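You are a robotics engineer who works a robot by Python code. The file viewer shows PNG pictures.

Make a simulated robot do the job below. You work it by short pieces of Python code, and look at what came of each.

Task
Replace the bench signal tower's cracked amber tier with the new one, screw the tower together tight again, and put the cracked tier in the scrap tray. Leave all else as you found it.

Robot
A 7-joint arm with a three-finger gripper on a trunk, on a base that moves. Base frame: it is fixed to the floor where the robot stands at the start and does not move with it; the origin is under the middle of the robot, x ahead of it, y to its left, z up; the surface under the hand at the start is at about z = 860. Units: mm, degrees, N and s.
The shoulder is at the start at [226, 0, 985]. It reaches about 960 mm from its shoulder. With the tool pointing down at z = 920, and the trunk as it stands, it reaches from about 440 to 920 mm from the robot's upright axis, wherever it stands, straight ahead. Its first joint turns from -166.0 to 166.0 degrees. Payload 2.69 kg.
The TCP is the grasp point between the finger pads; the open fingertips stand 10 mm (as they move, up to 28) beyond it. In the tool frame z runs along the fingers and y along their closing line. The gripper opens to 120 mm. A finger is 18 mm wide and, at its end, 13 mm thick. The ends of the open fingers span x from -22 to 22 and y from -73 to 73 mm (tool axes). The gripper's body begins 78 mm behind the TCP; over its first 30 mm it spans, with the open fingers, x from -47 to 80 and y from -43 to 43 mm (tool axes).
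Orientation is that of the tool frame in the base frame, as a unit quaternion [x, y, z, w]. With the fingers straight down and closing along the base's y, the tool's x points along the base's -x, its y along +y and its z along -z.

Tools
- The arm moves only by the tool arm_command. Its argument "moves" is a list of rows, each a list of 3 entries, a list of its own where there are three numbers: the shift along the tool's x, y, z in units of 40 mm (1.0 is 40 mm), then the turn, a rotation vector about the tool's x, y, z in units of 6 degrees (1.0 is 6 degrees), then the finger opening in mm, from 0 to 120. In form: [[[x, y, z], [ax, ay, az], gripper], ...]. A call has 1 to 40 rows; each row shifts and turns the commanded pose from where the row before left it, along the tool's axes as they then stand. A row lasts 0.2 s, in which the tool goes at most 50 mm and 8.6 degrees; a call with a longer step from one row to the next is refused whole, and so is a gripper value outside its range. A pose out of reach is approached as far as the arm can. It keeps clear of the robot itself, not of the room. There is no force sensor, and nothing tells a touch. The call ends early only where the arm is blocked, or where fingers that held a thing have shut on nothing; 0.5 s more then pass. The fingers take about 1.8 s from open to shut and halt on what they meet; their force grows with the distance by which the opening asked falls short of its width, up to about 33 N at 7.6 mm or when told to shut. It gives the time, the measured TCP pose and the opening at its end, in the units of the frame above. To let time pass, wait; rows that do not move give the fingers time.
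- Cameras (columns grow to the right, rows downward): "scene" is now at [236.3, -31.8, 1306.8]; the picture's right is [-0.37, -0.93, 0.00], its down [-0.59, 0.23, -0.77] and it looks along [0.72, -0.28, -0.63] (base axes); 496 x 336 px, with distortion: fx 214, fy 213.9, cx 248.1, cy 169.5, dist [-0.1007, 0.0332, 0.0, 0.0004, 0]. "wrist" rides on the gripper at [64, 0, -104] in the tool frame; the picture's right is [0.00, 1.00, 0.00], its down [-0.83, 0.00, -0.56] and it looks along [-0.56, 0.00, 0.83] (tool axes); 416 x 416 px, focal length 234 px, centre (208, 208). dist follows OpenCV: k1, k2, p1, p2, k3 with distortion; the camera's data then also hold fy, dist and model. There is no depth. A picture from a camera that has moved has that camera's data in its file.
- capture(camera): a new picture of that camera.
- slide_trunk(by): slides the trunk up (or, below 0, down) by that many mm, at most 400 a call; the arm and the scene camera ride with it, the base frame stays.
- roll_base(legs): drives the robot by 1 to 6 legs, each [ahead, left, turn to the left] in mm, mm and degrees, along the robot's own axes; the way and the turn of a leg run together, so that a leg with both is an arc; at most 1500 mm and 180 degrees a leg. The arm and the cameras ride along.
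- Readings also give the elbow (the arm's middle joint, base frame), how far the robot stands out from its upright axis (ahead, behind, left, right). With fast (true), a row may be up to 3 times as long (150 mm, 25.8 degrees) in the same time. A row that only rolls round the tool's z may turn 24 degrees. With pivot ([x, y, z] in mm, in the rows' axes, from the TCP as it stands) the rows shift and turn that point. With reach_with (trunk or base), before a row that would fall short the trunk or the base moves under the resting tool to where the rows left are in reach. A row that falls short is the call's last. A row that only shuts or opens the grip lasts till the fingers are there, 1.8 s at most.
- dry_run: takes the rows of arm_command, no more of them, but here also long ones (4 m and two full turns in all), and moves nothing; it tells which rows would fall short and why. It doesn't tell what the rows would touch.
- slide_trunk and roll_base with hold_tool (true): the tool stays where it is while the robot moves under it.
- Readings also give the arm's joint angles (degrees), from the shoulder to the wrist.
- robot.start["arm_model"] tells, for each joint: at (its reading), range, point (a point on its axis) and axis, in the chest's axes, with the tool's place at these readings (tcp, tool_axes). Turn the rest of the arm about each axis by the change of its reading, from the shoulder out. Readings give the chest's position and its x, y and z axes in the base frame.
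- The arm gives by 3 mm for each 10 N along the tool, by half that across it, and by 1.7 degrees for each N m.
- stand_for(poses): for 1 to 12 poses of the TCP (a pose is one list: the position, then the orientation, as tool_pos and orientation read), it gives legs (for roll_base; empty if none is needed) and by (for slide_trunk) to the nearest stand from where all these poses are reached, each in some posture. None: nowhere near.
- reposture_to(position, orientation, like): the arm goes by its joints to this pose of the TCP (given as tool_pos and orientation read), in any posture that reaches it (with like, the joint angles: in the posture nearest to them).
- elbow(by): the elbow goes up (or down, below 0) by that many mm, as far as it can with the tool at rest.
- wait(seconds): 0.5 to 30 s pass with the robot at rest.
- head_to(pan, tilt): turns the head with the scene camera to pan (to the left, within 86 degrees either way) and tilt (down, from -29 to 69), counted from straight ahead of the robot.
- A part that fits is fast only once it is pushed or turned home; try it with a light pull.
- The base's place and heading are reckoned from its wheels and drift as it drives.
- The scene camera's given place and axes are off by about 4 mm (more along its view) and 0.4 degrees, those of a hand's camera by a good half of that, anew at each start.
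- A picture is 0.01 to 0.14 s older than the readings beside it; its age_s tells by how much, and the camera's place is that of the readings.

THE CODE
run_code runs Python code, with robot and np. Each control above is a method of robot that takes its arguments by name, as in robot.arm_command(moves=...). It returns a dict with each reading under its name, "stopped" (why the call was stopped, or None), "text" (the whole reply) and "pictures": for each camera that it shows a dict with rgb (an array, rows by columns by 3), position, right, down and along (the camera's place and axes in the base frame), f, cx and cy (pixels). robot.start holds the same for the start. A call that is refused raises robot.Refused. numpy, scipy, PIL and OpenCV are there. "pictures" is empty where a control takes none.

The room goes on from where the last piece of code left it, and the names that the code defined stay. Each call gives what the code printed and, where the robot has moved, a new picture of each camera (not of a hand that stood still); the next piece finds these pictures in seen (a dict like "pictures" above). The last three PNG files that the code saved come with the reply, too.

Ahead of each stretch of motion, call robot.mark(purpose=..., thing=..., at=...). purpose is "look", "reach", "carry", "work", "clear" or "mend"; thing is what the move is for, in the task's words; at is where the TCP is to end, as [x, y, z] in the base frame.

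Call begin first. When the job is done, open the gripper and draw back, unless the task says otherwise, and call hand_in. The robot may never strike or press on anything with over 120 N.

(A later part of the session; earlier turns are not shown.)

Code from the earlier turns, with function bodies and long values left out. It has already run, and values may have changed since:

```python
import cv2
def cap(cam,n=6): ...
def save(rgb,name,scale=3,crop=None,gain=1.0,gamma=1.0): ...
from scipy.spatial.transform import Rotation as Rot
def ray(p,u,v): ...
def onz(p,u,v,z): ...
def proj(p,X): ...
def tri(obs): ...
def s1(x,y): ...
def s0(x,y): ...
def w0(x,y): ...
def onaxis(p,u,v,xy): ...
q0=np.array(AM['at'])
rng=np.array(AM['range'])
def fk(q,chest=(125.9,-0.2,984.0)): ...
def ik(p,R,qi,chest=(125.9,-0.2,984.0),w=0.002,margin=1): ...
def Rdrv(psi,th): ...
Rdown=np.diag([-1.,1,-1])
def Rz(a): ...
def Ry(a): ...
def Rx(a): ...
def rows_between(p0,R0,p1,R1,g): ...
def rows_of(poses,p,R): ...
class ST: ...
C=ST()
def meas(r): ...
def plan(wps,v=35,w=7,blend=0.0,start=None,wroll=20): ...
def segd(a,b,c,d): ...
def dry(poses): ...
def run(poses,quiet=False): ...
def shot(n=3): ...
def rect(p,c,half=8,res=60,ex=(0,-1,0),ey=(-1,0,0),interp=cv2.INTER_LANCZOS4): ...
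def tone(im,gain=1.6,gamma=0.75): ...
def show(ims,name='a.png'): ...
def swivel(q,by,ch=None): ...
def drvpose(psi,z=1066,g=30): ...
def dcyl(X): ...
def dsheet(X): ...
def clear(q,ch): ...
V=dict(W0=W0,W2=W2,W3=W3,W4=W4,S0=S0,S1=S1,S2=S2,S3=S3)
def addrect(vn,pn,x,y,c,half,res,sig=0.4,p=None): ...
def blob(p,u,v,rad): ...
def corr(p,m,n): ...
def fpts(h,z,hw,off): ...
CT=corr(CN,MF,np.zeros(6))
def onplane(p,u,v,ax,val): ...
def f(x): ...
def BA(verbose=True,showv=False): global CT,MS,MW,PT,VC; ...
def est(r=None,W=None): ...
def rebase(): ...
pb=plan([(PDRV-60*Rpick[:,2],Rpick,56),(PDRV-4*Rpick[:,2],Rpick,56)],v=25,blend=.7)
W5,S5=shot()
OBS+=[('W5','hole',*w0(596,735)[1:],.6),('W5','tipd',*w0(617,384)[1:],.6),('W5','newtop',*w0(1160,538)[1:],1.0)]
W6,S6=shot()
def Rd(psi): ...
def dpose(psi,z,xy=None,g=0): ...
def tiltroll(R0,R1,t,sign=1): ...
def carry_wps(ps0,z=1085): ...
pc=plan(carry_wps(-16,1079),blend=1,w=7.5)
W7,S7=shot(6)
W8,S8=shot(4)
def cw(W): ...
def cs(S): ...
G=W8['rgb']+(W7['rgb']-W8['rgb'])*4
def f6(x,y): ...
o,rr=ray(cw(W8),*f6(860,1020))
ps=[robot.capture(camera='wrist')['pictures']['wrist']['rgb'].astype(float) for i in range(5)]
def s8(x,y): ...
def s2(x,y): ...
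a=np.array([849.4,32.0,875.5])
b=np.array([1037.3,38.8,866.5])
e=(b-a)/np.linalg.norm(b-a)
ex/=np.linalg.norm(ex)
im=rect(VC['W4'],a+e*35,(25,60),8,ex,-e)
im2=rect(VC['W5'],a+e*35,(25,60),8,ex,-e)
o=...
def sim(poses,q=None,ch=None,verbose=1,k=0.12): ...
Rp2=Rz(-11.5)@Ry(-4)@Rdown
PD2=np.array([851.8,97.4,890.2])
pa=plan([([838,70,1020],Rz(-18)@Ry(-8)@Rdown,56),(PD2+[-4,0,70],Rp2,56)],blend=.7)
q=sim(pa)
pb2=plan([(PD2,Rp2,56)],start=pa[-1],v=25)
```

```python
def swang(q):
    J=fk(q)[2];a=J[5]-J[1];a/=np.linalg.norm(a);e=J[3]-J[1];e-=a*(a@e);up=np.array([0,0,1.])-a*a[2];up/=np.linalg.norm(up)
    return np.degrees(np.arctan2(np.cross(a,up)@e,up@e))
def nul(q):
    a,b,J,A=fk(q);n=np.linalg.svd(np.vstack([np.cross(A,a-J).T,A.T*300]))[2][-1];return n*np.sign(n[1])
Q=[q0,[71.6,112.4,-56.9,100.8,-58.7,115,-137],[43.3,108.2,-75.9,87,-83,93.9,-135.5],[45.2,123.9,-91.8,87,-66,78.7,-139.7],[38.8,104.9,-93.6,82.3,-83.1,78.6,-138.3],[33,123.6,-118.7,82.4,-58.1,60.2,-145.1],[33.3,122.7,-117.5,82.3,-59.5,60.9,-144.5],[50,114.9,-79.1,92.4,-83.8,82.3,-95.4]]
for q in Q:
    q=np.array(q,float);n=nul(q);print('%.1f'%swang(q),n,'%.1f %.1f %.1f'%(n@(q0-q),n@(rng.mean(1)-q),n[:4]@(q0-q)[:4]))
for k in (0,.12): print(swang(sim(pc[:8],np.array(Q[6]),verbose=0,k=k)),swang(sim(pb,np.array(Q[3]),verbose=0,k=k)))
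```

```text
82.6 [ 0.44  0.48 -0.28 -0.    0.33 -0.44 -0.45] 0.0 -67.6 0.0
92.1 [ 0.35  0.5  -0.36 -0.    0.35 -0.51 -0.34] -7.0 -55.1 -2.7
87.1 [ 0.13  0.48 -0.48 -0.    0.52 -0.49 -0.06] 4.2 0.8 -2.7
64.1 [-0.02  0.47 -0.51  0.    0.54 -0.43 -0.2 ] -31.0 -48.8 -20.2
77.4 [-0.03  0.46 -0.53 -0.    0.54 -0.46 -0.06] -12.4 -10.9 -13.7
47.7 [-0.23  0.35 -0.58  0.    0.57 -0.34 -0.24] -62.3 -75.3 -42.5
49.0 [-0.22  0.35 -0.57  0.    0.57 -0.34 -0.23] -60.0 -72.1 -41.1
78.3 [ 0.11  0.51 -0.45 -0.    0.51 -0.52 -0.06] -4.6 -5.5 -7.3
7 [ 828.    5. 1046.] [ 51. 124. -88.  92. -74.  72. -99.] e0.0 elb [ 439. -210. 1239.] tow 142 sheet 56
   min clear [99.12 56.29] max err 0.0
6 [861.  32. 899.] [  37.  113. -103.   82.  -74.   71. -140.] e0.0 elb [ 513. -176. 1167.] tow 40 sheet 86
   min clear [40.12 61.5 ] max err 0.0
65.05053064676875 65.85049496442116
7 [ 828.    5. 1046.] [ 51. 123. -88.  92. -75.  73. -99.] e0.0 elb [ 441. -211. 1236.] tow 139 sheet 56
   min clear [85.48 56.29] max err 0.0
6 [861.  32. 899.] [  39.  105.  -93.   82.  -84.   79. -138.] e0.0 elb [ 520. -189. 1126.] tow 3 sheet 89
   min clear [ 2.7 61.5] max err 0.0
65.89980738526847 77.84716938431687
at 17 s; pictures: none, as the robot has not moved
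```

```python
qm=rng.mean(1)
def sim(poses,q=None,ch=None,verbose=1,k=0.16,quiet=False):
    q=np.array(C.r['joint angles']) if q is None else np.array(q,float);ch=np.array(C.r['chest position']) if ch is None else ch
    m=[1e9,1e9];em=0
    for i,(p,R,g) in enumerate(poses):
        n=nul(q)
        q,e=ik(p,R,q+k*n*(n@(qm-q)),ch,margin=0.0);J=fk(q,ch)[2];c=clear(q,ch);m=np.minimum(m,c);em=max(em,e)
        if not quiet and ((verbose and i%verbose==0) or i==len(poses)-1): print(i,np.round(p,0),q.round(0),'e%.1f'%e,'elb',J[3].round(0),'tow %.0f sheet %.0f'%c)
    if not quiet: print('   min clear',m,'max err %.1f'%em)
    sim.m=m;sim.e=em
    return q
for k in (.05,.1,.15,.2): print(k,swang(sim(pc[:8],Q[6],k=k,quiet=1)),78.3,swang(sim(pb,Q[3],k=k,quiet=1)),77.4)
q=sim(pa,verbose=2)
for i in (2,3,4,5):
    q=swivel(sim(pa[:i+1],quiet=1),200);print(i,q)
    sim(plan([(PD2+[-3,0,50],Rp2,56),(PD2,Rp2,56)],start=pa[i],v=35,blend=.5),q,verbose=0)
```

```text
0.05 65.05053072687447 78.3 73.83690782526422 77.4
0.1 67.83620908148795 78.3 78.69138350863273 77.4
0.15 75.08445989531651 78.3 81.42238188022345 77.4
0.2 78.90306918438958 78.3 82.81800630253878 77.4
0 [ 829.   12. 1048.] [ 48. 114. -79.  90. -83.  84. -99.] e0.0 elb [ 470. -217. 1190.] tow 86 sheet 56
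2 [ 834.   45. 1032.] [  38.  112.  -82.   80.  -80.   92. -110.] e0.0 elb [ 507. -178. 1177.] tow 52 sheet 65
4 [ 841.   76. 1003.] [  30.  109.  -84.   72.  -80.   98. -120.] e0.0 elb [ 538. -138. 1156.] tow 25 sheet 83
6 [848.  97. 960.] [  26.  104.  -85.   69.  -81.   97. -125.] e0.0 elb [ 553. -121. 1129.] tow 2 sheet 65
   min clear [ 1.95 56.49] max err 0.0
2 [  38.64  123.94  -95.52   80.29  -66.05   80.84 -113.54]
5 [852.  97. 890.] [  27.  101.  -92.   72.  -82.   90. -124.] e0.0 elb [ 556. -128. 1106.] tow -20 sheet 62
   min clear [-20.39  60.32] max err 0.0
3 [  33.2   123.78  -99.83   75.2   -62.82   83.54 -119.77]
5 [852.  97. 890.] [  27.  102.  -92.   72.  -82.   89. -124.] e0.0 elb [ 556. -128. 1107.] tow -19 sheet 62
   min clear [-19.46  60.24] max err 0.0
4 [  28.43  123.87 -105.69   71.65  -58.88   83.4  -125.25]
4 [852.  97. 890.] [  27.  103.  -94.   72.  -80.   88. -124.] e0.0 elb [ 555. -127. 1115.] tow -13 sheet 61
   min clear [-12.65  59.35] max err 0.0
5 [  24.25  123.86 -112.68   69.64  -54.28   80.66 -130.12]
3 [852.  97. 890.] [  27.  106.  -98.   72.  -76.   86. -125.] e0.0 elb [ 552. -124. 1128.] tow 0 sheet 59
   min clear [ 0.32 57.75] max err 0.0
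at 17 s; pictures: none, as the robot has not moved
```

```python
def natural(p,R,ch,q=None):
    q=np.array([40,105,-85,80,-85,90,-120.]) if q is None else q
    for i in range(6):
        n=nul(q);q,e=ik(np.array(p,float),R,q+.6*n*(n@(qm-q))*(i>0),ch,margin=0)
    return q,e
tests=dict(d2=(PD2,Rp2),d1=([876,33,890],Rz(2)@Ry(-4)@Rdown),new=([891,-70,895],Rdown),top=([604,-182,1135],Rz(-20)@Rdown),tray=([790,-350,910],Rz(-20)@Rdown),hold=([658,-298,900],Rz(-20)@Rdown))
for dx,dy in [(0,0),(-40,40),(-40,80),(0,80),(-20,110),(0,120),(30,150),(0,160),(60,180),(30,200),(80,220)]:
    ch=np.array([125.6+dx,dy,1035.]);s=''
    for n,(p,R) in tests.items():
        q,e=natural(p,R,ch);s+=' | %s e%.0f q4 %.0f t%.0f s%.0f'%(n,e,q[3],*clear(q,ch))
    print(dx,dy,s)
```

```text
0 0  | d2 e0 q4 72 t-28 s63 | d1 e0 q4 66 t-37 s108 | new e0 q4 53 t-39 s171 | top e0 q4 95 t104 s231 | tray e0 q4 54 t81 s264 | hold e0 q4 96 t31 s267
-40 40  | d2 e0 q4 60 t20 s37 | d1 e0 q4 51 t9 s78 | new e8 q4 32 t-1 s101 | top e0 q4 85 t104 s231 | tray e21 q4 38 t37 s260 | hold e0 q4 82 t31 s295
-40 80  | d2 e0 q4 61 t38 s28 | d1 e0 q4 50 t28 s68 | new e19 q4 37 t10 s97 | top e0 q4 80 t104 s231 | tray e42 q4 39 t22 s242 | hold e0 q4 75 t31 s289
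0 80  | d2 e0 q4 74 t3 s47 | d1 e0 q4 66 t-7 s89 | new e0 q4 47 t-13 s121 | top e0 q4 87 t104 s231 | tray e24 q4 45 t31 s232 | hold e0 q4 84 t31 s257
-20 110  | d2 e0 q4 68 t33 s31 | d1 e0 q4 58 t24 s70 | new e16 q4 42 t8 s95 | top e0 q4 80 t104 s231 | tray e49 q4 42 t15 s231 | hold e0 q4 74 t31 s271
0 120  | d2 e0 q4 74 t22 s37 | d1 e0 q4 65 t13 s77 | new e7 q4 46 t-0 s97 | top e0 q4 82 t104 s231 | tray e47 q4 45 t15 s222 | hold e0 q4 76 t31 s255
30 150  | d2 e0 q4 82 t18 s39 | d1 e0 q4 73 t9 s80 | new e3 q4 53 t-6 s99 | top e0 q4 83 t104 s231 | tray e54 q4 49 t7 s200 | hold e0 q4 76 t31 s231
0 160  | d2 e0 q4 73 t45 s25 | d1 e0 q4 62 t36 s63 | new e23 q4 48 t19 s87 | top e0 q4 76 t104 s231 | tray e70 q4 45 t1 s206 | hold e1 q4 68 t29 s247
60 180  | d2 e0 q4 89 t17 s40 | d1 e0 q4 79 t9 s79 | new e2 q4 60 t-8 s98 | top e0 q4 83 t104 s206 | tray e63 q4 53 t-0 s179 | hold e7 q4 77 t24 s206
30 200  | d2 e0 q4 80 t48 s23 | d1 e0 q4 69 t40 s61 | new e26 q4 55 t23 s81 | top e0 q4 74 t104 s231 | tray e84 q4 48 t-5 s186 | hold e22 q4 70 t11 s228
80 220  | d2 e0 q4 92 t32 s31 | d1 e0 q4 81 t24 s70 | new e14 q4 64 t8 s86 | top e0 q4 78 t104 s189 | tray e82 q4 54 t-6 s165 | hold e31 q4 76 t3 s189
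at 17 s; pictures: none, as the robot has not moved
```

```python
def high(p,R,q=None,j2=122):
    ch=np.array(C.r['chest position']);q,e=natural(p,R,ch,q)
    for i in range(60):
        q2=swivel(q,4)
        if q2[1]>j2 or swang(q2)<25 or np.abs(q2-q).max()<1e-3:break
        q=q2
    return q
def jsim(q1):
    ch=np.array(C.r['chest position']);qa=np.array(C.r['joint angles'])
    for t in np.linspace(0,1,7):
        q=qa+(q1-qa)*t;print(fk(q,ch)[0].round(0),'tow %.0f sheet %.0f'%clear(q,ch))
def repo(p,R,q):
    r=robot.reposture_to(position=[float(a) for a in p],orientation=[float(a) for a in Rot.from_matrix(R).as_quat()],like=[float(a) for a in q]);C.r=r
    mp,mR=meas(r);C.p,C.R=np.array(p,float),R
    print(r['stopped'],'t',r['clock'],'pos',mp,'err',mp-C.p,'rot err',np.degrees(Rot.from_matrix(mR@C.R.T).as_rotvec()),'g',r['grip_width'],'q',r['joint angles'],'elb',r['elbow'],'chest',r['chest position'])
    return r
robot.mark(purpose="mend",thing="screwdriver",at=list(PD2))
r=run(plan([([837,62,1022],Rz(-20)@Ry(-9)@Rdown,56)]))
tg=PD2+[-2.5,0.5,40];qh=high(tg,Rp2);print(qh);jsim(qh)
```

```text
t 18.2 pos [ 837.9   62.7 1020.3] err [ 0.9  0.7 -1.7] rot err [ 0.2  -0.01 -0.21] g 56.5 q [31.6, 110.8, -83.4, 72.6, -79.6, 98.0, -116.9] elb [528.7, -145.6, 1166.1] chest [125.7, 0.5, 1036.4]
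[  22.5   121.09 -116.16   70.38  -54.48   76.85 -131.06]
[ 838.   63. 1021.] tow 37 sheet 77
[ 838.   76. 1003.] tow 45 sheet 81
[839.  86. 985.] tow 53 sheet 77
[840.  93. 968.] tow 62 sheet 70
[842.  98. 954.] tow 71 sheet 65
[845.  99. 941.] tow 80 sheet 61
[849.  98. 930.] tow 89 sheet 59
at 18 s; pictures: scene, wrist
```

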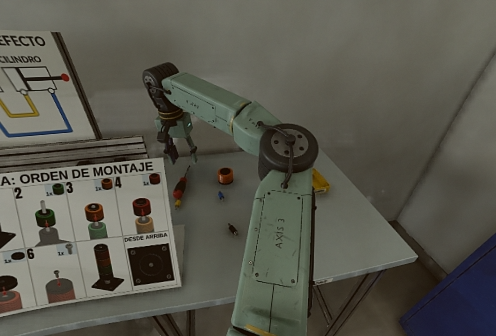

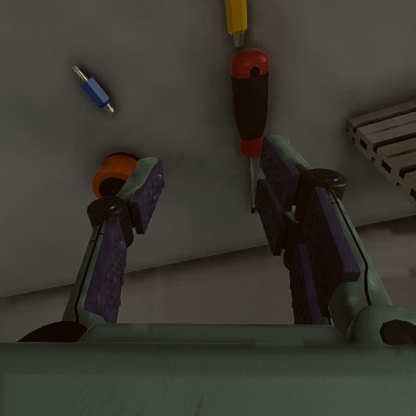

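```python
W9,S9=shot(3)
r=repo(tg,Rp2,qh)
W10,S10=shot(3);print(est())
show([tone(rect(cw(W),(890,50,872),(150,160),2.4),2.4,.7) for W in (W9,W10)],'a.png')
save(W10['rgb'][::-1,::-1],'b.png',3,None,2.2,.7)
```

```text
None t 19.4 pos [849.5  98.  930.5] err [0.2 0.1 0.3] rot err [-0.27  0.23  0.13] g 56.5 q [24.6, 115.7, -106.9, 70.0, -63.2, 82.2, -128.2] elb [538.9, -104.3, 1179.5] chest [125.8, 0.5, 1036.5]
(array([849.77,  98.22, 929.57]), array([[-0.98,  0.2 ,  0.06],
       [ 0.19,  0.98, -0.02],
       [-0.07, -0.  , -1.  ]]))
at 19 s; pictures: scene, wrist, a.png, b.png
```

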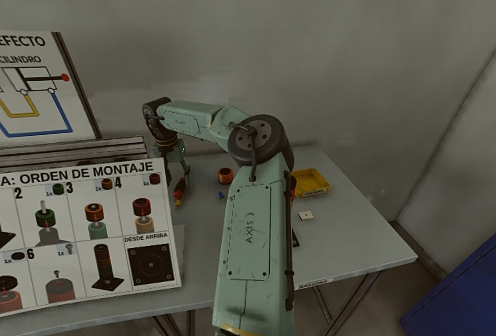

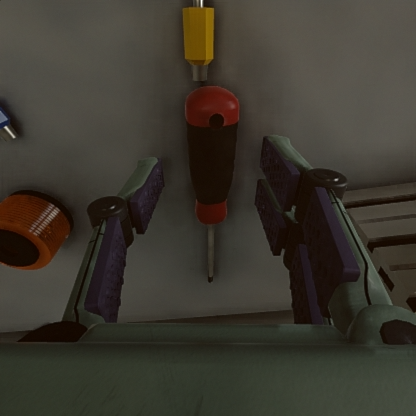

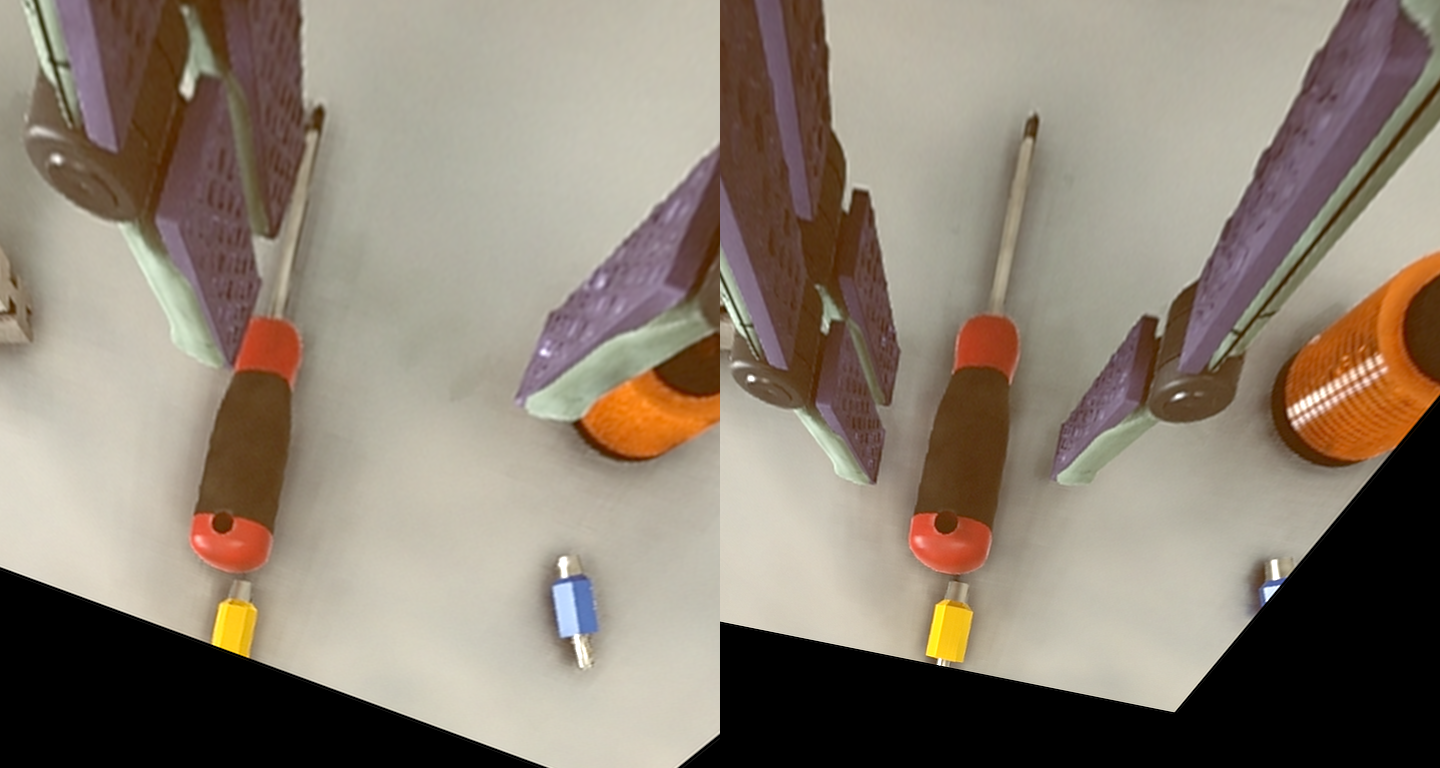

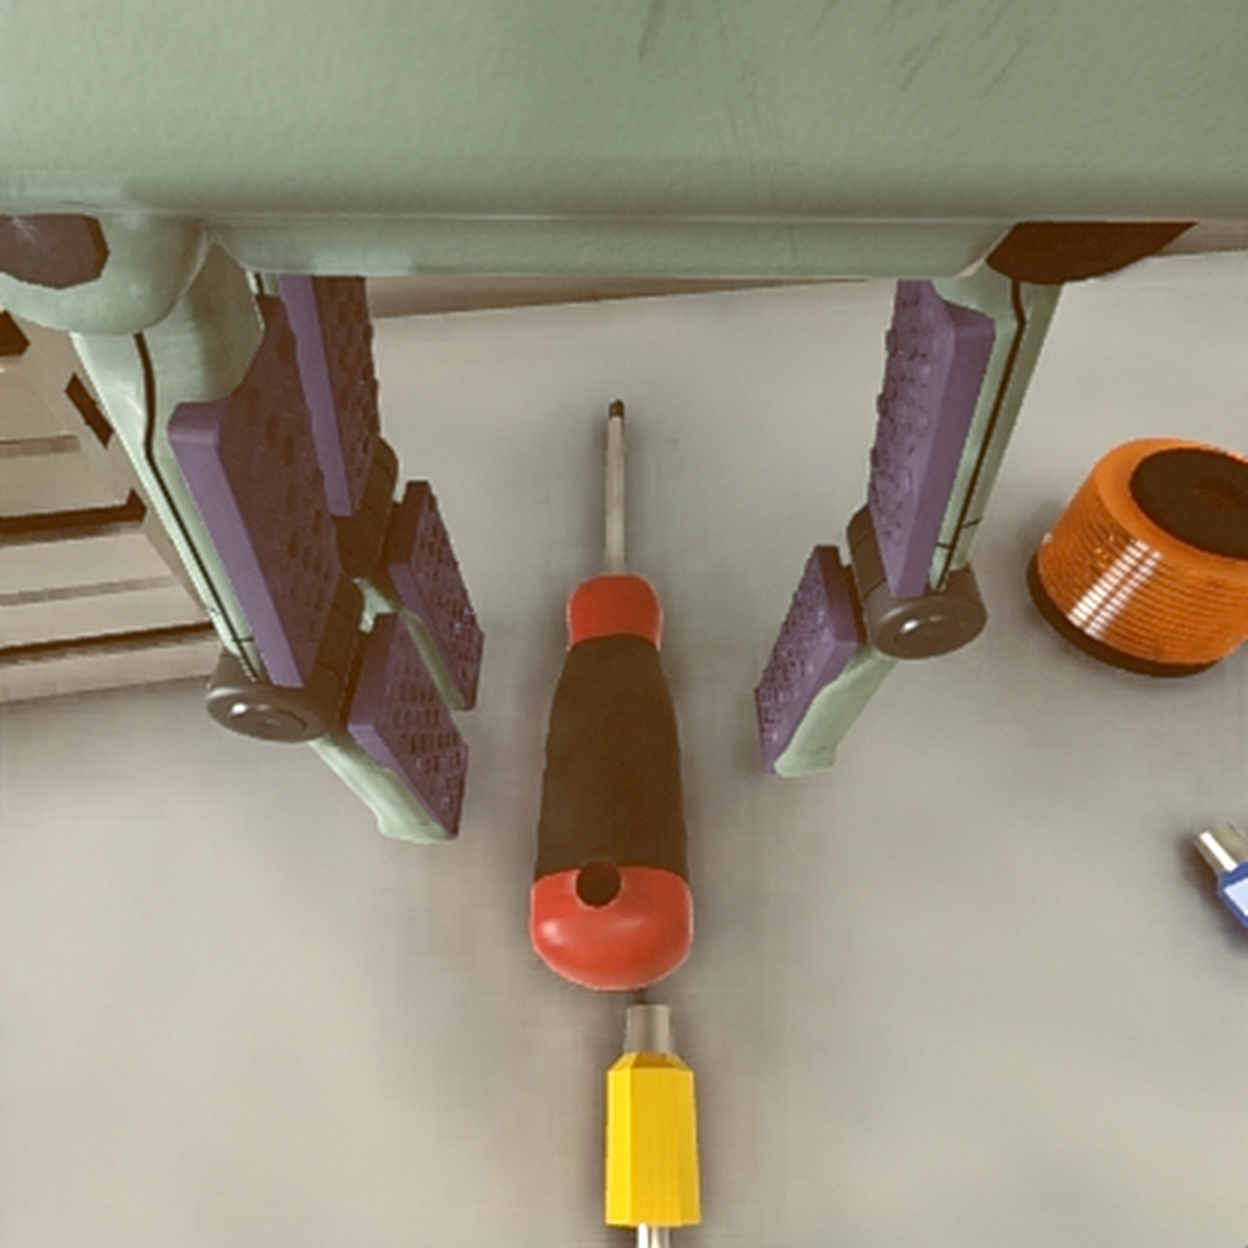

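```python
V.update(W8=W8,W9=W9,W10=W10)
for vn,W,d in (('W9',W9,dict(hole2=(222,522),blue=(574,607),bluepin=(585,667),tip2=(317,117),yel=(241,581))),('W10',W10,dict(hole2=(226,522),tip2=(312,125),yel=(239,582)))):
    for pn,(x,y) in d.items(): addrect(vn,pn,x,y,(890,50,872),(150,160),2.4,0.4 if pn=='hole2' else 0.6,cw(W))
OBS+=[('W8','tip2',851/3,364/3,.5),('W8','newtop',474/3,452/3,.4),('W8','blue',308/3,158/3,.7),('W8','bluepin',213/3,94/3,.7),('W10','newtop',*w0(1222,496)[1:],1.0),('W4','yel',*w0(388,1033)[1:],.7)]
BA(showv=True)
# bench height from the foot of the new tier
c=PT['newtop']
def circ(c,r,z,n=360):
    a=np.linspace(0,2*np.pi,n);return np.c_[c[0]+r*np.cos(a),c[1]+r*np.sin(a),np.full(n,z)]
def overlay(p,curves,crop,scale,gain=2.2,gamma=.7,flip=False):
    im=tone(cv2.resize(p['rgb'][crop[1]:crop[3],crop[0]:crop[2]].astype(np.float32),None,fx=scale,fy=scale,interpolation=cv2.INTER_LANCZOS4),gain,gamma).copy()
    for X in curves:
        for u,v in np.atleast_2d((proj(p,X)-crop[:2])*scale): cv2.circle(im,(int(u),int(v)),1,(0,255,255),-1)
    return im[::-1,::-1] if flip else im
cv=[circ(c,28.5,860,90),circ(c,28.5,c[2]-2,90),circ(c,20,c[2],60)]
show([overlay(VC['W5'],cv,(0,140,110,270),6,flip=True),overlay(VC['W8'],cv,(125,105,190,170),12)])
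```

```text
MW [-0.75  1.45  3.94 -0.   -0.35 -0.12] [0.37 0.44 0.59 0.09 0.1  0.11]
MS [ 0.18  2.35 -3.04  0.02  0.19  0.  ] [1.34 1.51 1.26 0.14 0.12 0.12]
rms 0.5140385694432025
FL [ 642.49 -144.27  868.02] [0.8  0.69 1.37]
NL [ 565.93 -142.27  868.05] [0.69 0.72 1.36]
NR [ 564.39 -218.51  867.97] [0.74 0.89 1.39]
black [644.79 -60.14 865.46] [1.05 0.72 1.95]
blue [797.73 -42.22 866.64] [0.73 0.6  1.29]
bluepin [771.36 -47.16 864.21] [0.68 0.68 1.49]
head [ 603.48 -181.49 1063.7 ] [0.76 0.77 1.16]
holder [ 657.48 -297.24  859.93] [7.1  5.36 7.81]
hole [849.1   34.15 891.66] [1.14 0.47 1.56]
hole2 [828.17 106.42 886.65] [1.51 0.52 4.72]
newtop [890.38 -70.33 901.93] [0.87 0.64 1.02]
shBR [502.98  83.39 866.81] [0.9  0.9  2.37]
shTR [ 653.61   79.58 1124.67] [2.   0.57 1.77]
tip2 [1009.02   67.67  863.53] [3.22 0.74 2.87]
tipd [1031.77   38.53  866.99] [2.95 0.79 2.05]
yel [808.46 100.13 867.16] [0.78 0.54 2.5 ]
S0 [ 0.09 -0.03 -0.01 -0.    0.02  0.01]
S1 [-0.18 -0.07 -0.04 -0.01 -0.    0.01]
S2 [ 0.08  0.05  0.11  0.03 -0.01 -0.02]
S3 [-0.08 -0.07 -0.08 -0.01  0.   -0.  ]
W0 [ 0.21  0.75  0.16 -0.03  0.08 -0.02]
W10 [ 0.33  0.01 -0.2   0.    0.01 -0.01]
W2 [-0.05 -0.66  0.14  0.01 -0.09 -0.03]
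W3 [ 0.28  0.21 -0.21 -0.03  0.02 -0.01]
W4 [-0.78 -0.32 -0.32  0.05 -0.03  0.01]
W5 [ 0.18 -0.12  0.04  0.   -0.02  0.04]
W8 [ 0.04  0.18  0.43 -0.02  0.02  0.01]
W9 [-0.22  0.1   0.    0.02 -0.    0.01]
at 19 s; pictures: a.png
```

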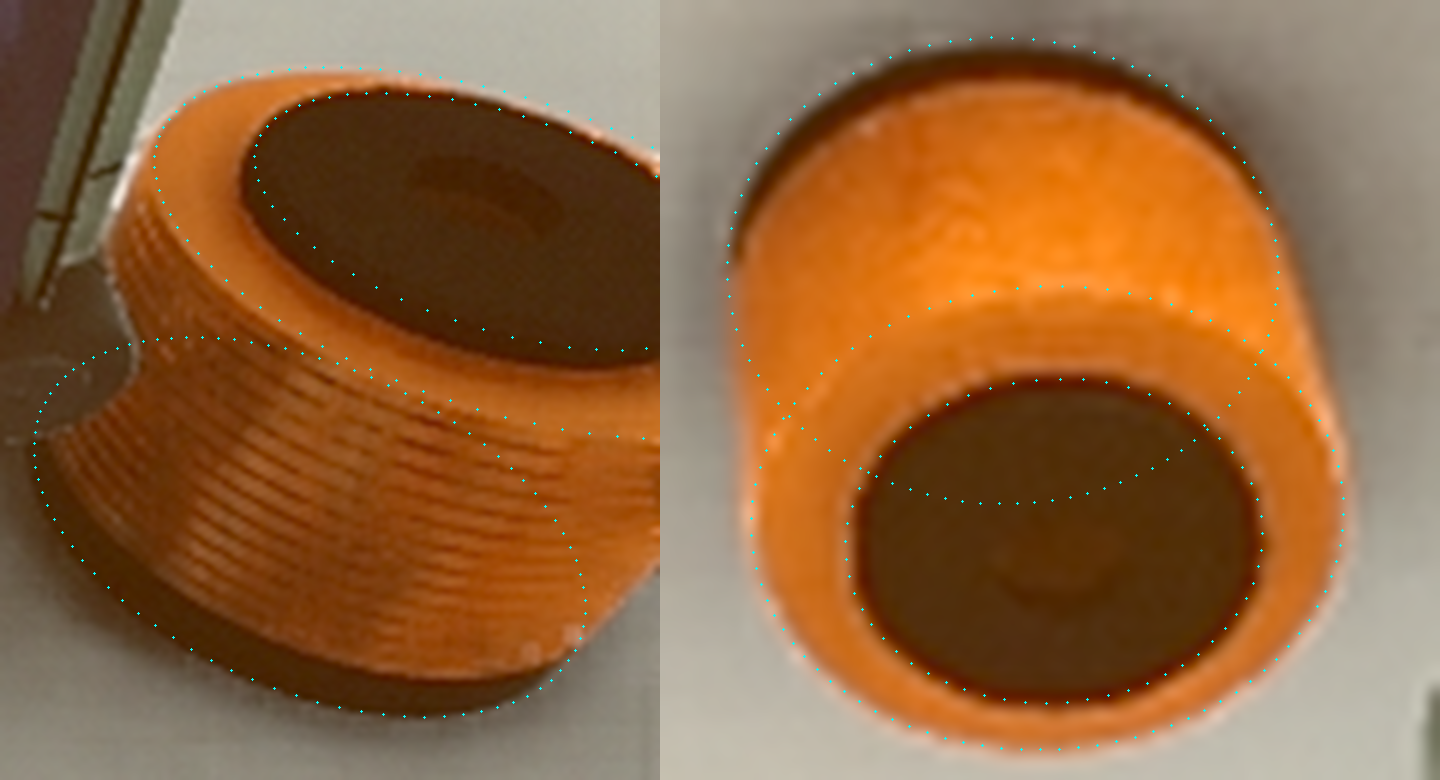

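```python
rebase()
PD2=np.array([852.5,97.7,890.3])
mid=(C.p+PD2)/2+[0,0,-5]
ps=[(mid,Rp2,50),(PD2,Rp2,44)]
sim(ps,verbose=0,k=.2)
r=run(ps)
W11,S11=shot(3);print(est(),clear(C.r['joint angles'],C.r['chest position']))
save(W11['rgb'][::-1,::-1],'a.png',5,(110,80,310,330),2.5,0.7)
```

```text
1 [852.  98. 890.] [  26.  106.  -99.   72.  -75.   85. -125.] e0.0 elb [ 552. -123. 1132.] tow 4 sheet 58
   min clear [ 3.7  56.86] max err 0.0
t 20.2 pos [852.5  96.2 891.2] err [ 0.  -1.5  0.9] rot err [ 0.13 -0.39  0.02] g 44.2 q [26.0, 111.0, -105.2, 72.3, -68.6, 80.0, -126.1] elb [544.1, -120.6, 1157.0] chest [125.9, 0.5, 1036.1]
(array([852.73,  95.62, 890.51]), array([[-0.98,  0.2 ,  0.08],
       [ 0.2 ,  0.98, -0.01],
       [-0.08,  0.  , -1.  ]])) (np.float64(28.75539981625053), np.float64(56.2789838724422))
at 20 s; pictures: scene, wrist, a.png
```

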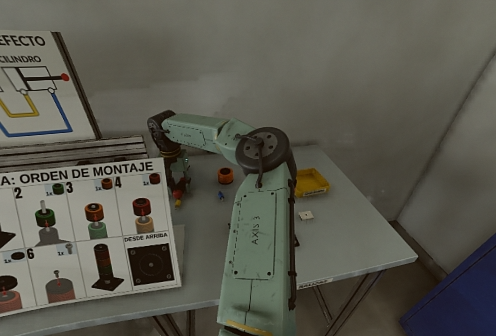

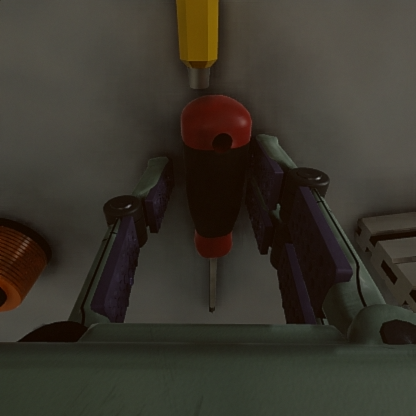

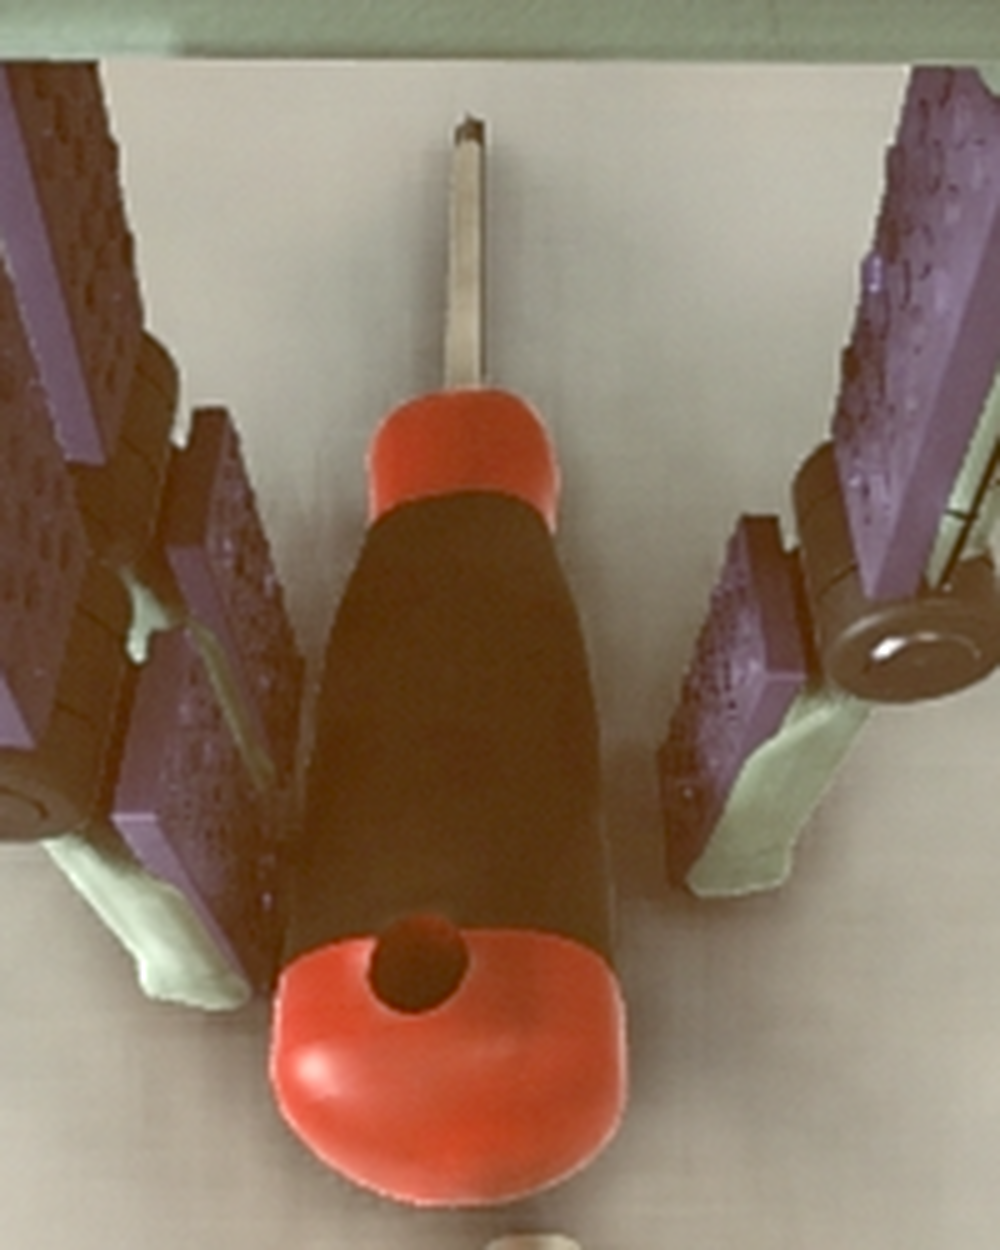

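```python
r=run([(C.p,C.R,0)])
r=robot.wait(seconds=0.8);C.r=r;print(r['grip_width'],r['tool_pos'],r['elbow'])
W12,S12=shot(3);print(est())
save(W12['rgb'][::-1,::-1],'a.png',5,(110,80,310,330),2.5,0.7)
```

```text
t 21.2 pos [852.5  96.6 891.4] err [ 0.  -1.1  1.1] rot err [ 0.13 -0.39  0.02] g 33.5 q [25.9, 111.0, -105.2, 72.3, -68.6, 80.0, -126.0] elb [544.1, -120.6, 1157.0] chest [125.8, 0.5, 1036.1]
33.5 [852.5, 96.7, 891.4] [544.1, -120.6, 1157.0]
(array([852.74,  96.11, 890.77]), array([[-0.98,  0.2 ,  0.08],
       [ 0.2 ,  0.98, -0.01],
       [-0.08,  0.  , -1.  ]]))
at 22 s; pictures: scene, wrist, a.png
```

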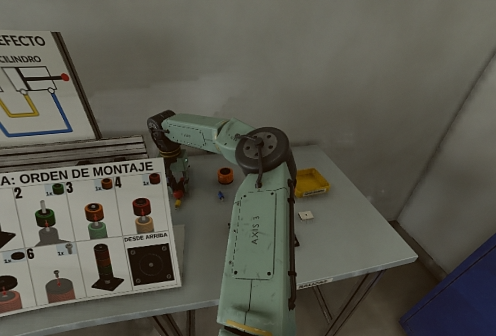

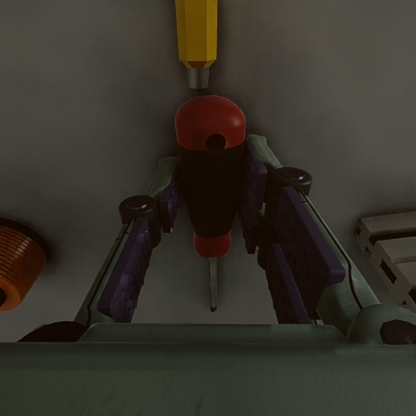

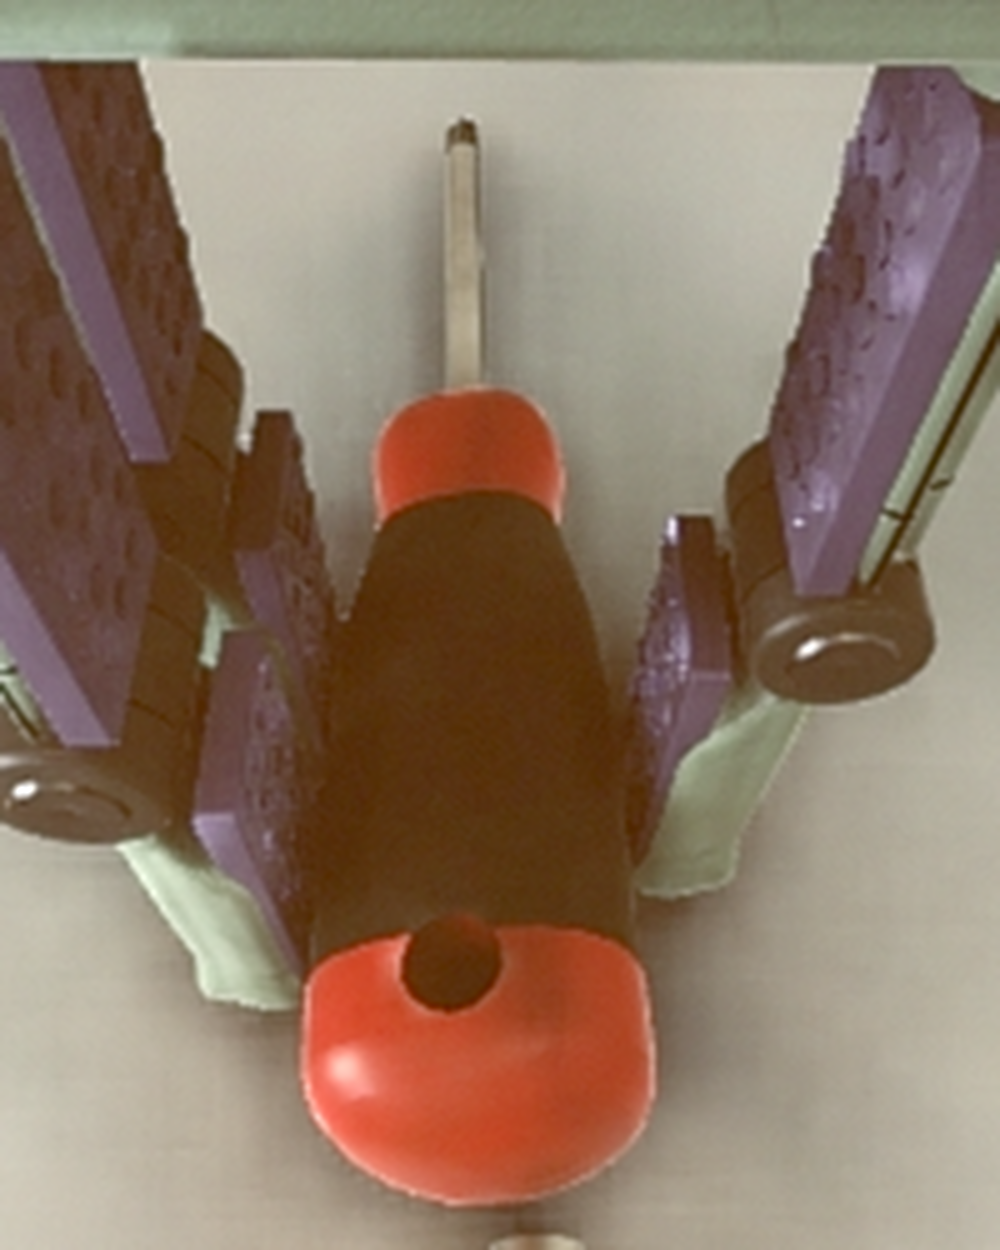

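```python
PICK2=est()
r=run([(C.p+[0,0,6],C.R,0),(C.p+[0,0,20],C.R,0)])
W13,S13=shot(3);print(est(),clear(C.r['joint angles'],C.r['chest position']))
save(np.hstack([W['rgb'][::-1,::-1][80:330,140:275] for W in (W12,W13)]),'a.png',5,None,2.5,0.7)
```

```text
t 22.9 pos [851.9  95.6 910.1] err [-0.6 -2.1 -0.2] rot err [ 0.37 -0.3   0.03] g 33.5 q [26.2, 111.1, -102.4, 71.3, -69.3, 82.9, -126.3] elb [545.6, -118.4, 1155.4] chest [126.0, 0.5, 1035.9]
(array([852.13,  95.96, 909.29]), array([[-0.98,  0.2 ,  0.07],
       [ 0.2 ,  0.98, -0.01],
       [-0.07,  0.01, -1.  ]])) (np.float64(30.574243963802175), np.float64(58.86817869029389))
at 23 s; pictures: scene, wrist, a.png
```

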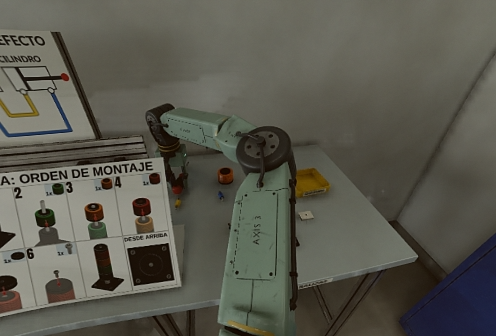

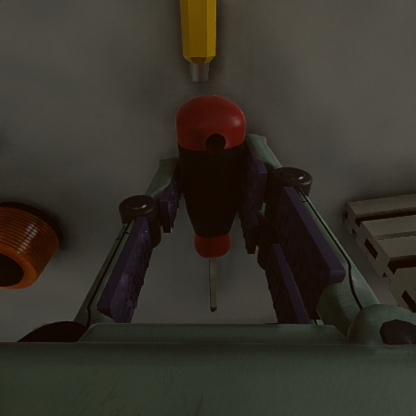

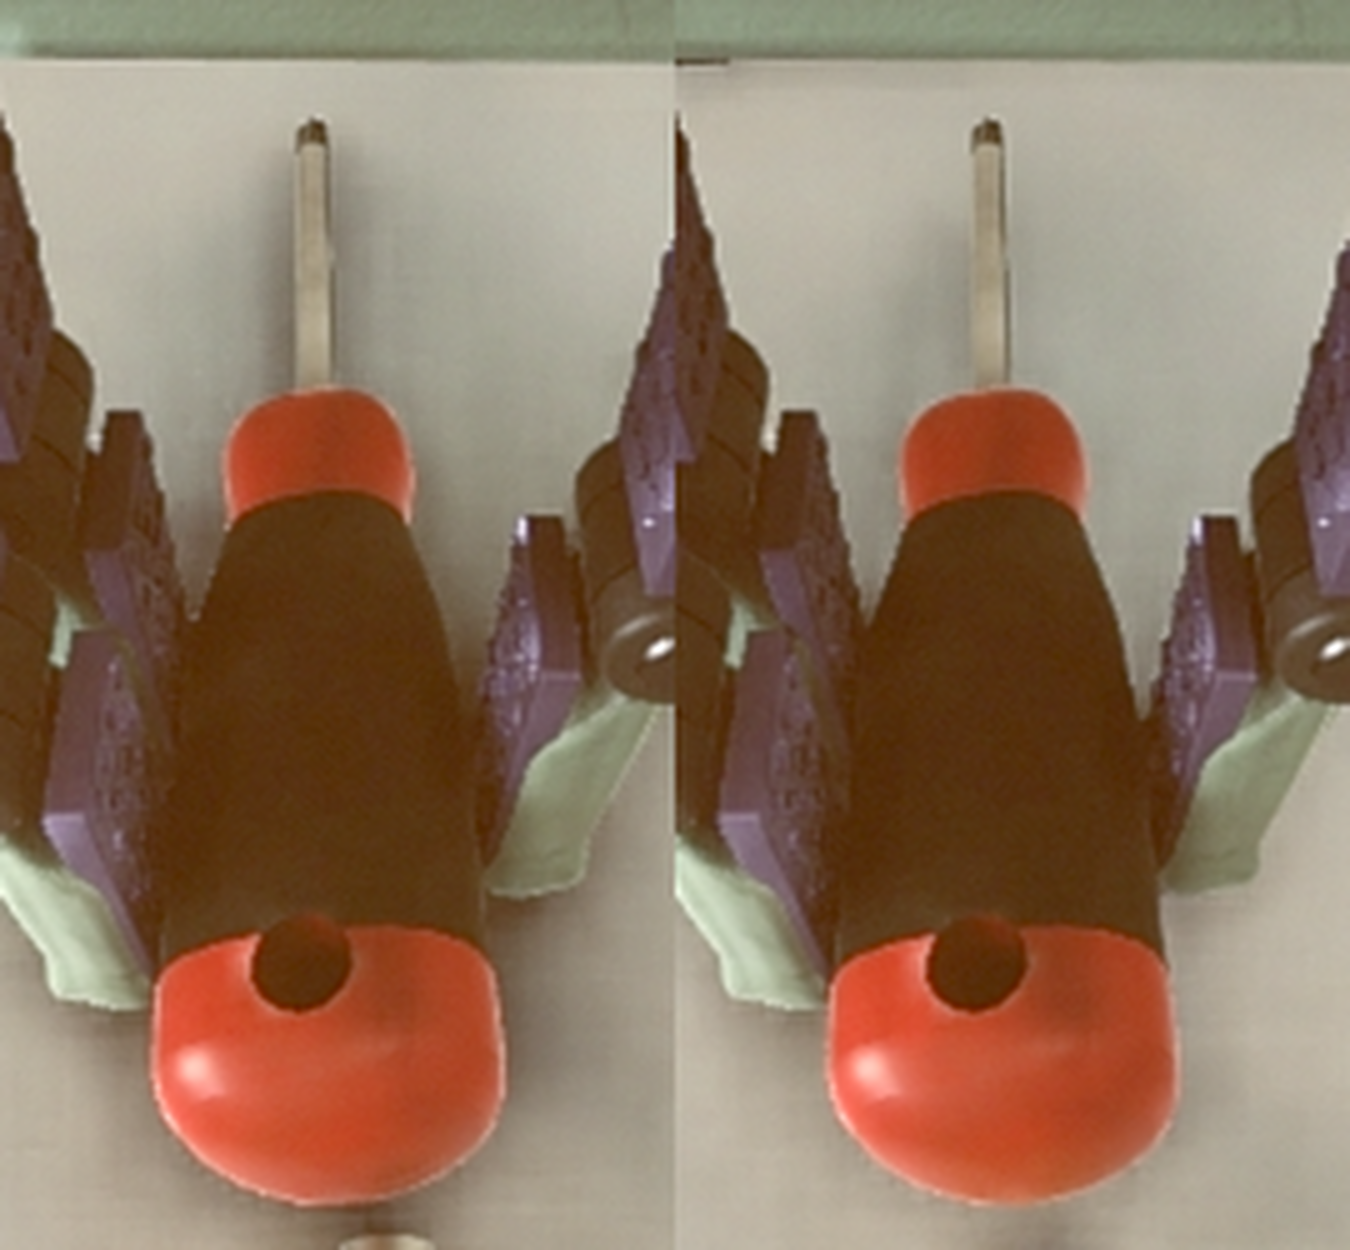

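```python
r=robot.wait(seconds=1.0);C.r=r;print(r['grip_width'])
W14,S14=shot(3)
def shift(a,b,box):
    A=a['rgb'][box[1]:box[3],box[0]:box[2]].astype(np.float32);B=b['rgb'][box[1]:box[3],box[0]:box[2]].astype(np.float32)
    f=lambda I:(I[...,0]-I[...,1]).clip(0)/I.sum(2).clip(20)
    def cen(I):
        w=(f(I)>.3).astype(float);yy,xx=np.mgrid[:w.shape[0],:w.shape[1]];return np.array([(w*xx).sum(),(w*yy).sum()])/w.sum()
    return cen(B)-cen(A)
print(shift(W13,W14,(185,228,240,262)),shift(W12,W14,(185,228,240,262)),shift(W12,W14,(170,90,255,160)))
pp,RR=PICK2
# hole and tip in the tool frame, from their heights on the bench
def toolpt(u,v,zw):
    o,d=ray(CT,u,v);ow=pp+RR@o;dw=RR@d;return o+d*(zw-ow[2])/dw[2]
hole=toolpt(*f6(451,962),890.8);tipd=toolpt(*f6(462,131),866.0);print(hole,tipd,np.linalg.norm(hole-tipd))
print('butt centre',toolpt(*f6(478,1060),875.5),'collar',toolpt(*f6(469,470),871.5))
V['W11']=W11
OBS+=[('W11','hole2',*f6(418,964),.5),('W11','tip2',*f6(470,130),.5)]
BA()
```

```text
33.5
[-0.07 -0.22] [-0.04 -0.44] [0.06 0.5 ]
[27.12  1.95 -2.13] [-155.3     3.66   36.94] 186.56612520331146
butt centre [31.59 -0.37 12.86] collar [-52.52   1.28  23.42]
MW [-0.72  1.43  3.95 -0.01 -0.36 -0.12] [0.36 0.44 0.59 0.09 0.1  0.11]
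MS [ 0.15  2.38 -3.01  0.03  0.19  0.  ] [1.34 1.51 1.26 0.14 0.12 0.12]
rms 0.5140832637561162
FL [ 642.53 -144.26  868.14] [0.79 0.69 1.36]
NL [ 565.99 -142.25  868.16] [0.69 0.71 1.36]
NR [ 564.44 -218.48  868.09] [0.74 0.88 1.38]
black [644.84 -60.15 865.56] [1.05 0.71 1.94]
blue [797.73 -42.23 866.82] [0.71 0.6  1.28]
bluepin [771.37 -47.17 864.4 ] [0.67 0.68 1.48]
head [ 603.5  -181.47 1063.76] [0.76 0.77 1.16]
holder [ 657.59 -297.25  859.98] [7.11 5.36 7.81]
hole [849.1   34.09 891.79] [1.14 0.47 1.56]
hole2 [827.76 106.02 888.2 ] [1.36 0.46 3.75]
newtop [890.26 -70.3  902.18] [0.87 0.64 1.01]
shBR [503.07  83.37 866.84] [0.9  0.9  2.37]
shTR [ 653.57   79.57 1124.74] [2.   0.57 1.77]
tip2 [1006.84   67.66  865.77] [2.37 0.67 1.88]
tipd [1031.74   38.45  867.15] [2.95 0.79 2.05]
yel [808.38  99.83 867.95] [0.77 0.51 2.44]
at 24 s; pictures: scene, wrist
```

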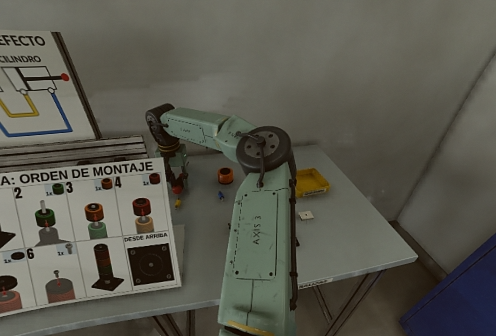

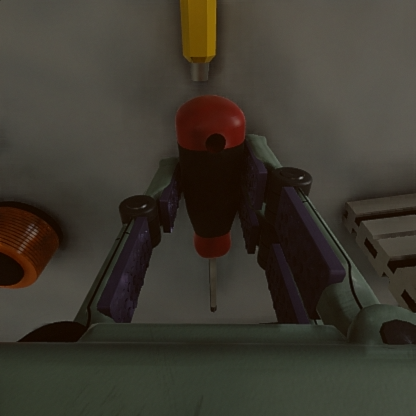

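```python
def tipuv(W,u=213.6,v=309.8):
    g=W['rgb'].mean(2);u0,v0=int(u)-6,int(v)-5;P=g[v0:v0+11,u0:u0+13];bg=np.median(P);w=np.clip(.8*bg-P,0,None);yy,xx=np.mgrid[:11,:13]+.5
    return np.array([u0+(w*xx).sum()/w.sum(),v0+(w*yy).sum()/w.sum()])
print([tipuv(W) for W in (W12,W13,W14)])
hT=np.array([31.6,-0.37,12.9]);dT=(tipd-hT)/np.linalg.norm(tipd-hT);tipT=tipd+5*dT
TW=PT['head'][:2].copy();rebase()
def carry_wps(ps0,z=1085):
    e=dpose(ps0,z);R0=C.R
    return [(C.p+[-4,-10,70],R0,0),([815,20,1090],tiltroll(R0,e[1],.28),0),([750,-80,1210],tiltroll(R0,e[1],.63),0),(e[0]+[25,12,20],tiltroll(R0,e[1],.97),0),e]
pc=plan(carry_wps(-16,1080),blend=1,w=7,v=28);q=sim(pc,verbose=3)
print(len(pc),'tip clear',min(dcyl((p+R@tipT)[None])[0] for p,R,g in pc))
print(dry(pc))
ps=pc[::-1][::2][::-1]+[dpose(a,1061) for a in range(-20,101,10)]
print(len(pc[::2]),robot.dry_run(moves=rows_of(ps,C.p,C.R))['text'])
```

```text
[array([213.12, 308.96]), array([213.24, 309.06]), array([213.2 , 309.07])]
0 [851.  94. 923.] [  27.  110.  -98.   71.  -72.   86. -126.] e0.0 elb [ 546. -123. 1152.] tow 23 sheet 62
3 [844.  78. 991.] [  31.  110.  -88.   72.  -76.   93. -119.] e0.0 elb [ 534. -141. 1162.] tow 31 sheet 84
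6 [ 832.   54. 1033.] [ 38. 112. -81.  81. -80.  91. -98.] e0.0 elb [ 508. -176. 1178.] tow 52 sheet 68
9 [ 820.   30. 1073.] [ 44. 116. -78.  88. -84.  90. -77.] e0.0 elb [ 479. -199. 1201.] tow 88 sheet 63
12 [ 804.    3. 1111.] [ 53. 119. -73.  95. -86.  87. -57.] e0.0 elb [ 441. -226. 1218.] tow 127 sheet 70
15 [ 784.  -27. 1146.] [ 62. 119. -66. 103. -89.  83. -38.] e0.0 elb [ 398. -255. 1225.] tow 169 sheet 91
18 [ 765.  -56. 1182.] [ 70. 120. -61. 108. -93.  81. -19.] e0.0 elb [ 359. -273. 1231.] tow 173 sheet 124
21 [ 740.  -85. 1212.] [ 77. 119. -55. 114. -98.  80.   1.] e0.0 elb [ 322. -291. 1227.] tow 170 sheet 150
24 [ 700. -111. 1230.] [  84.  111.  -47.  123. -103.   80.   19.] e0.0 elb [ 283. -323. 1188.] tow 161 sheet 175
27 [ 658. -137. 1246.] [  88.  102.  -39.  130. -109.   82.   35.] e0.0 elb [ 259. -345. 1138.] tow 160 sheet 206
30 [ 614. -163. 1256.] [  89.   93.  -32.  137. -115.   88.   50.] e0.0 elb [ 250. -357. 1083.] tow 162 sheet 238
32 [ 587. -177. 1244.] [  89.   85.  -29.  143. -118.   91.   54.] e0.0 elb [ 248. -361. 1037.] tow 152 sheet 252
   min clear [22.95 62.24] max err 0.0
33 tip clear 16.0
every row is in reach
17 every row is in reach
at 24 s; pictures: scene, wrist
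```

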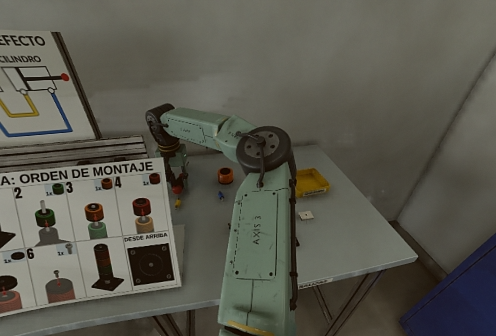

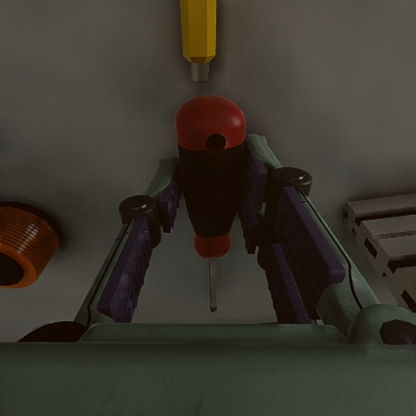

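```python
robot.mark(purpose="carry",thing="screwdriver",at=list(pc[-1][0]))
r=run(pc)
def look_drv(n=5,zc=1075):
    W,S=shot(n);print(est()[0],'tip est',est()[0]+est()[1]@tipT)
    a=overlay(W,[],(165,255,260,330),10,2,.7,flip=True)
    u,v=proj(cs(S),[*TW,zc]).astype(int)
    b=overlay(S,[],(u-30,v-45,u+30,v+30),10,1.4,.7)
    show([a,b],'a.png');return W,S
W15,S15=look_drv()
```

```text
t 30.9 pos [ 586.3 -172.4 1245.5] err [-1.1   4.18  1.71] rot err [ 0.16  0.37 -0.3 ] g 33.5 q [86.2, 84.9, -26.9, 142.6, -118.5, 94.3, 53.9] elb [264.6, -359.8, 1034.3] chest [125.9, 0.5, 1036.1]
[ 586.27 -173.21 1245.92] tip est [ 601.43 -178.2  1082.04]
at 31 s; pictures: scene, wrist, a.png
```

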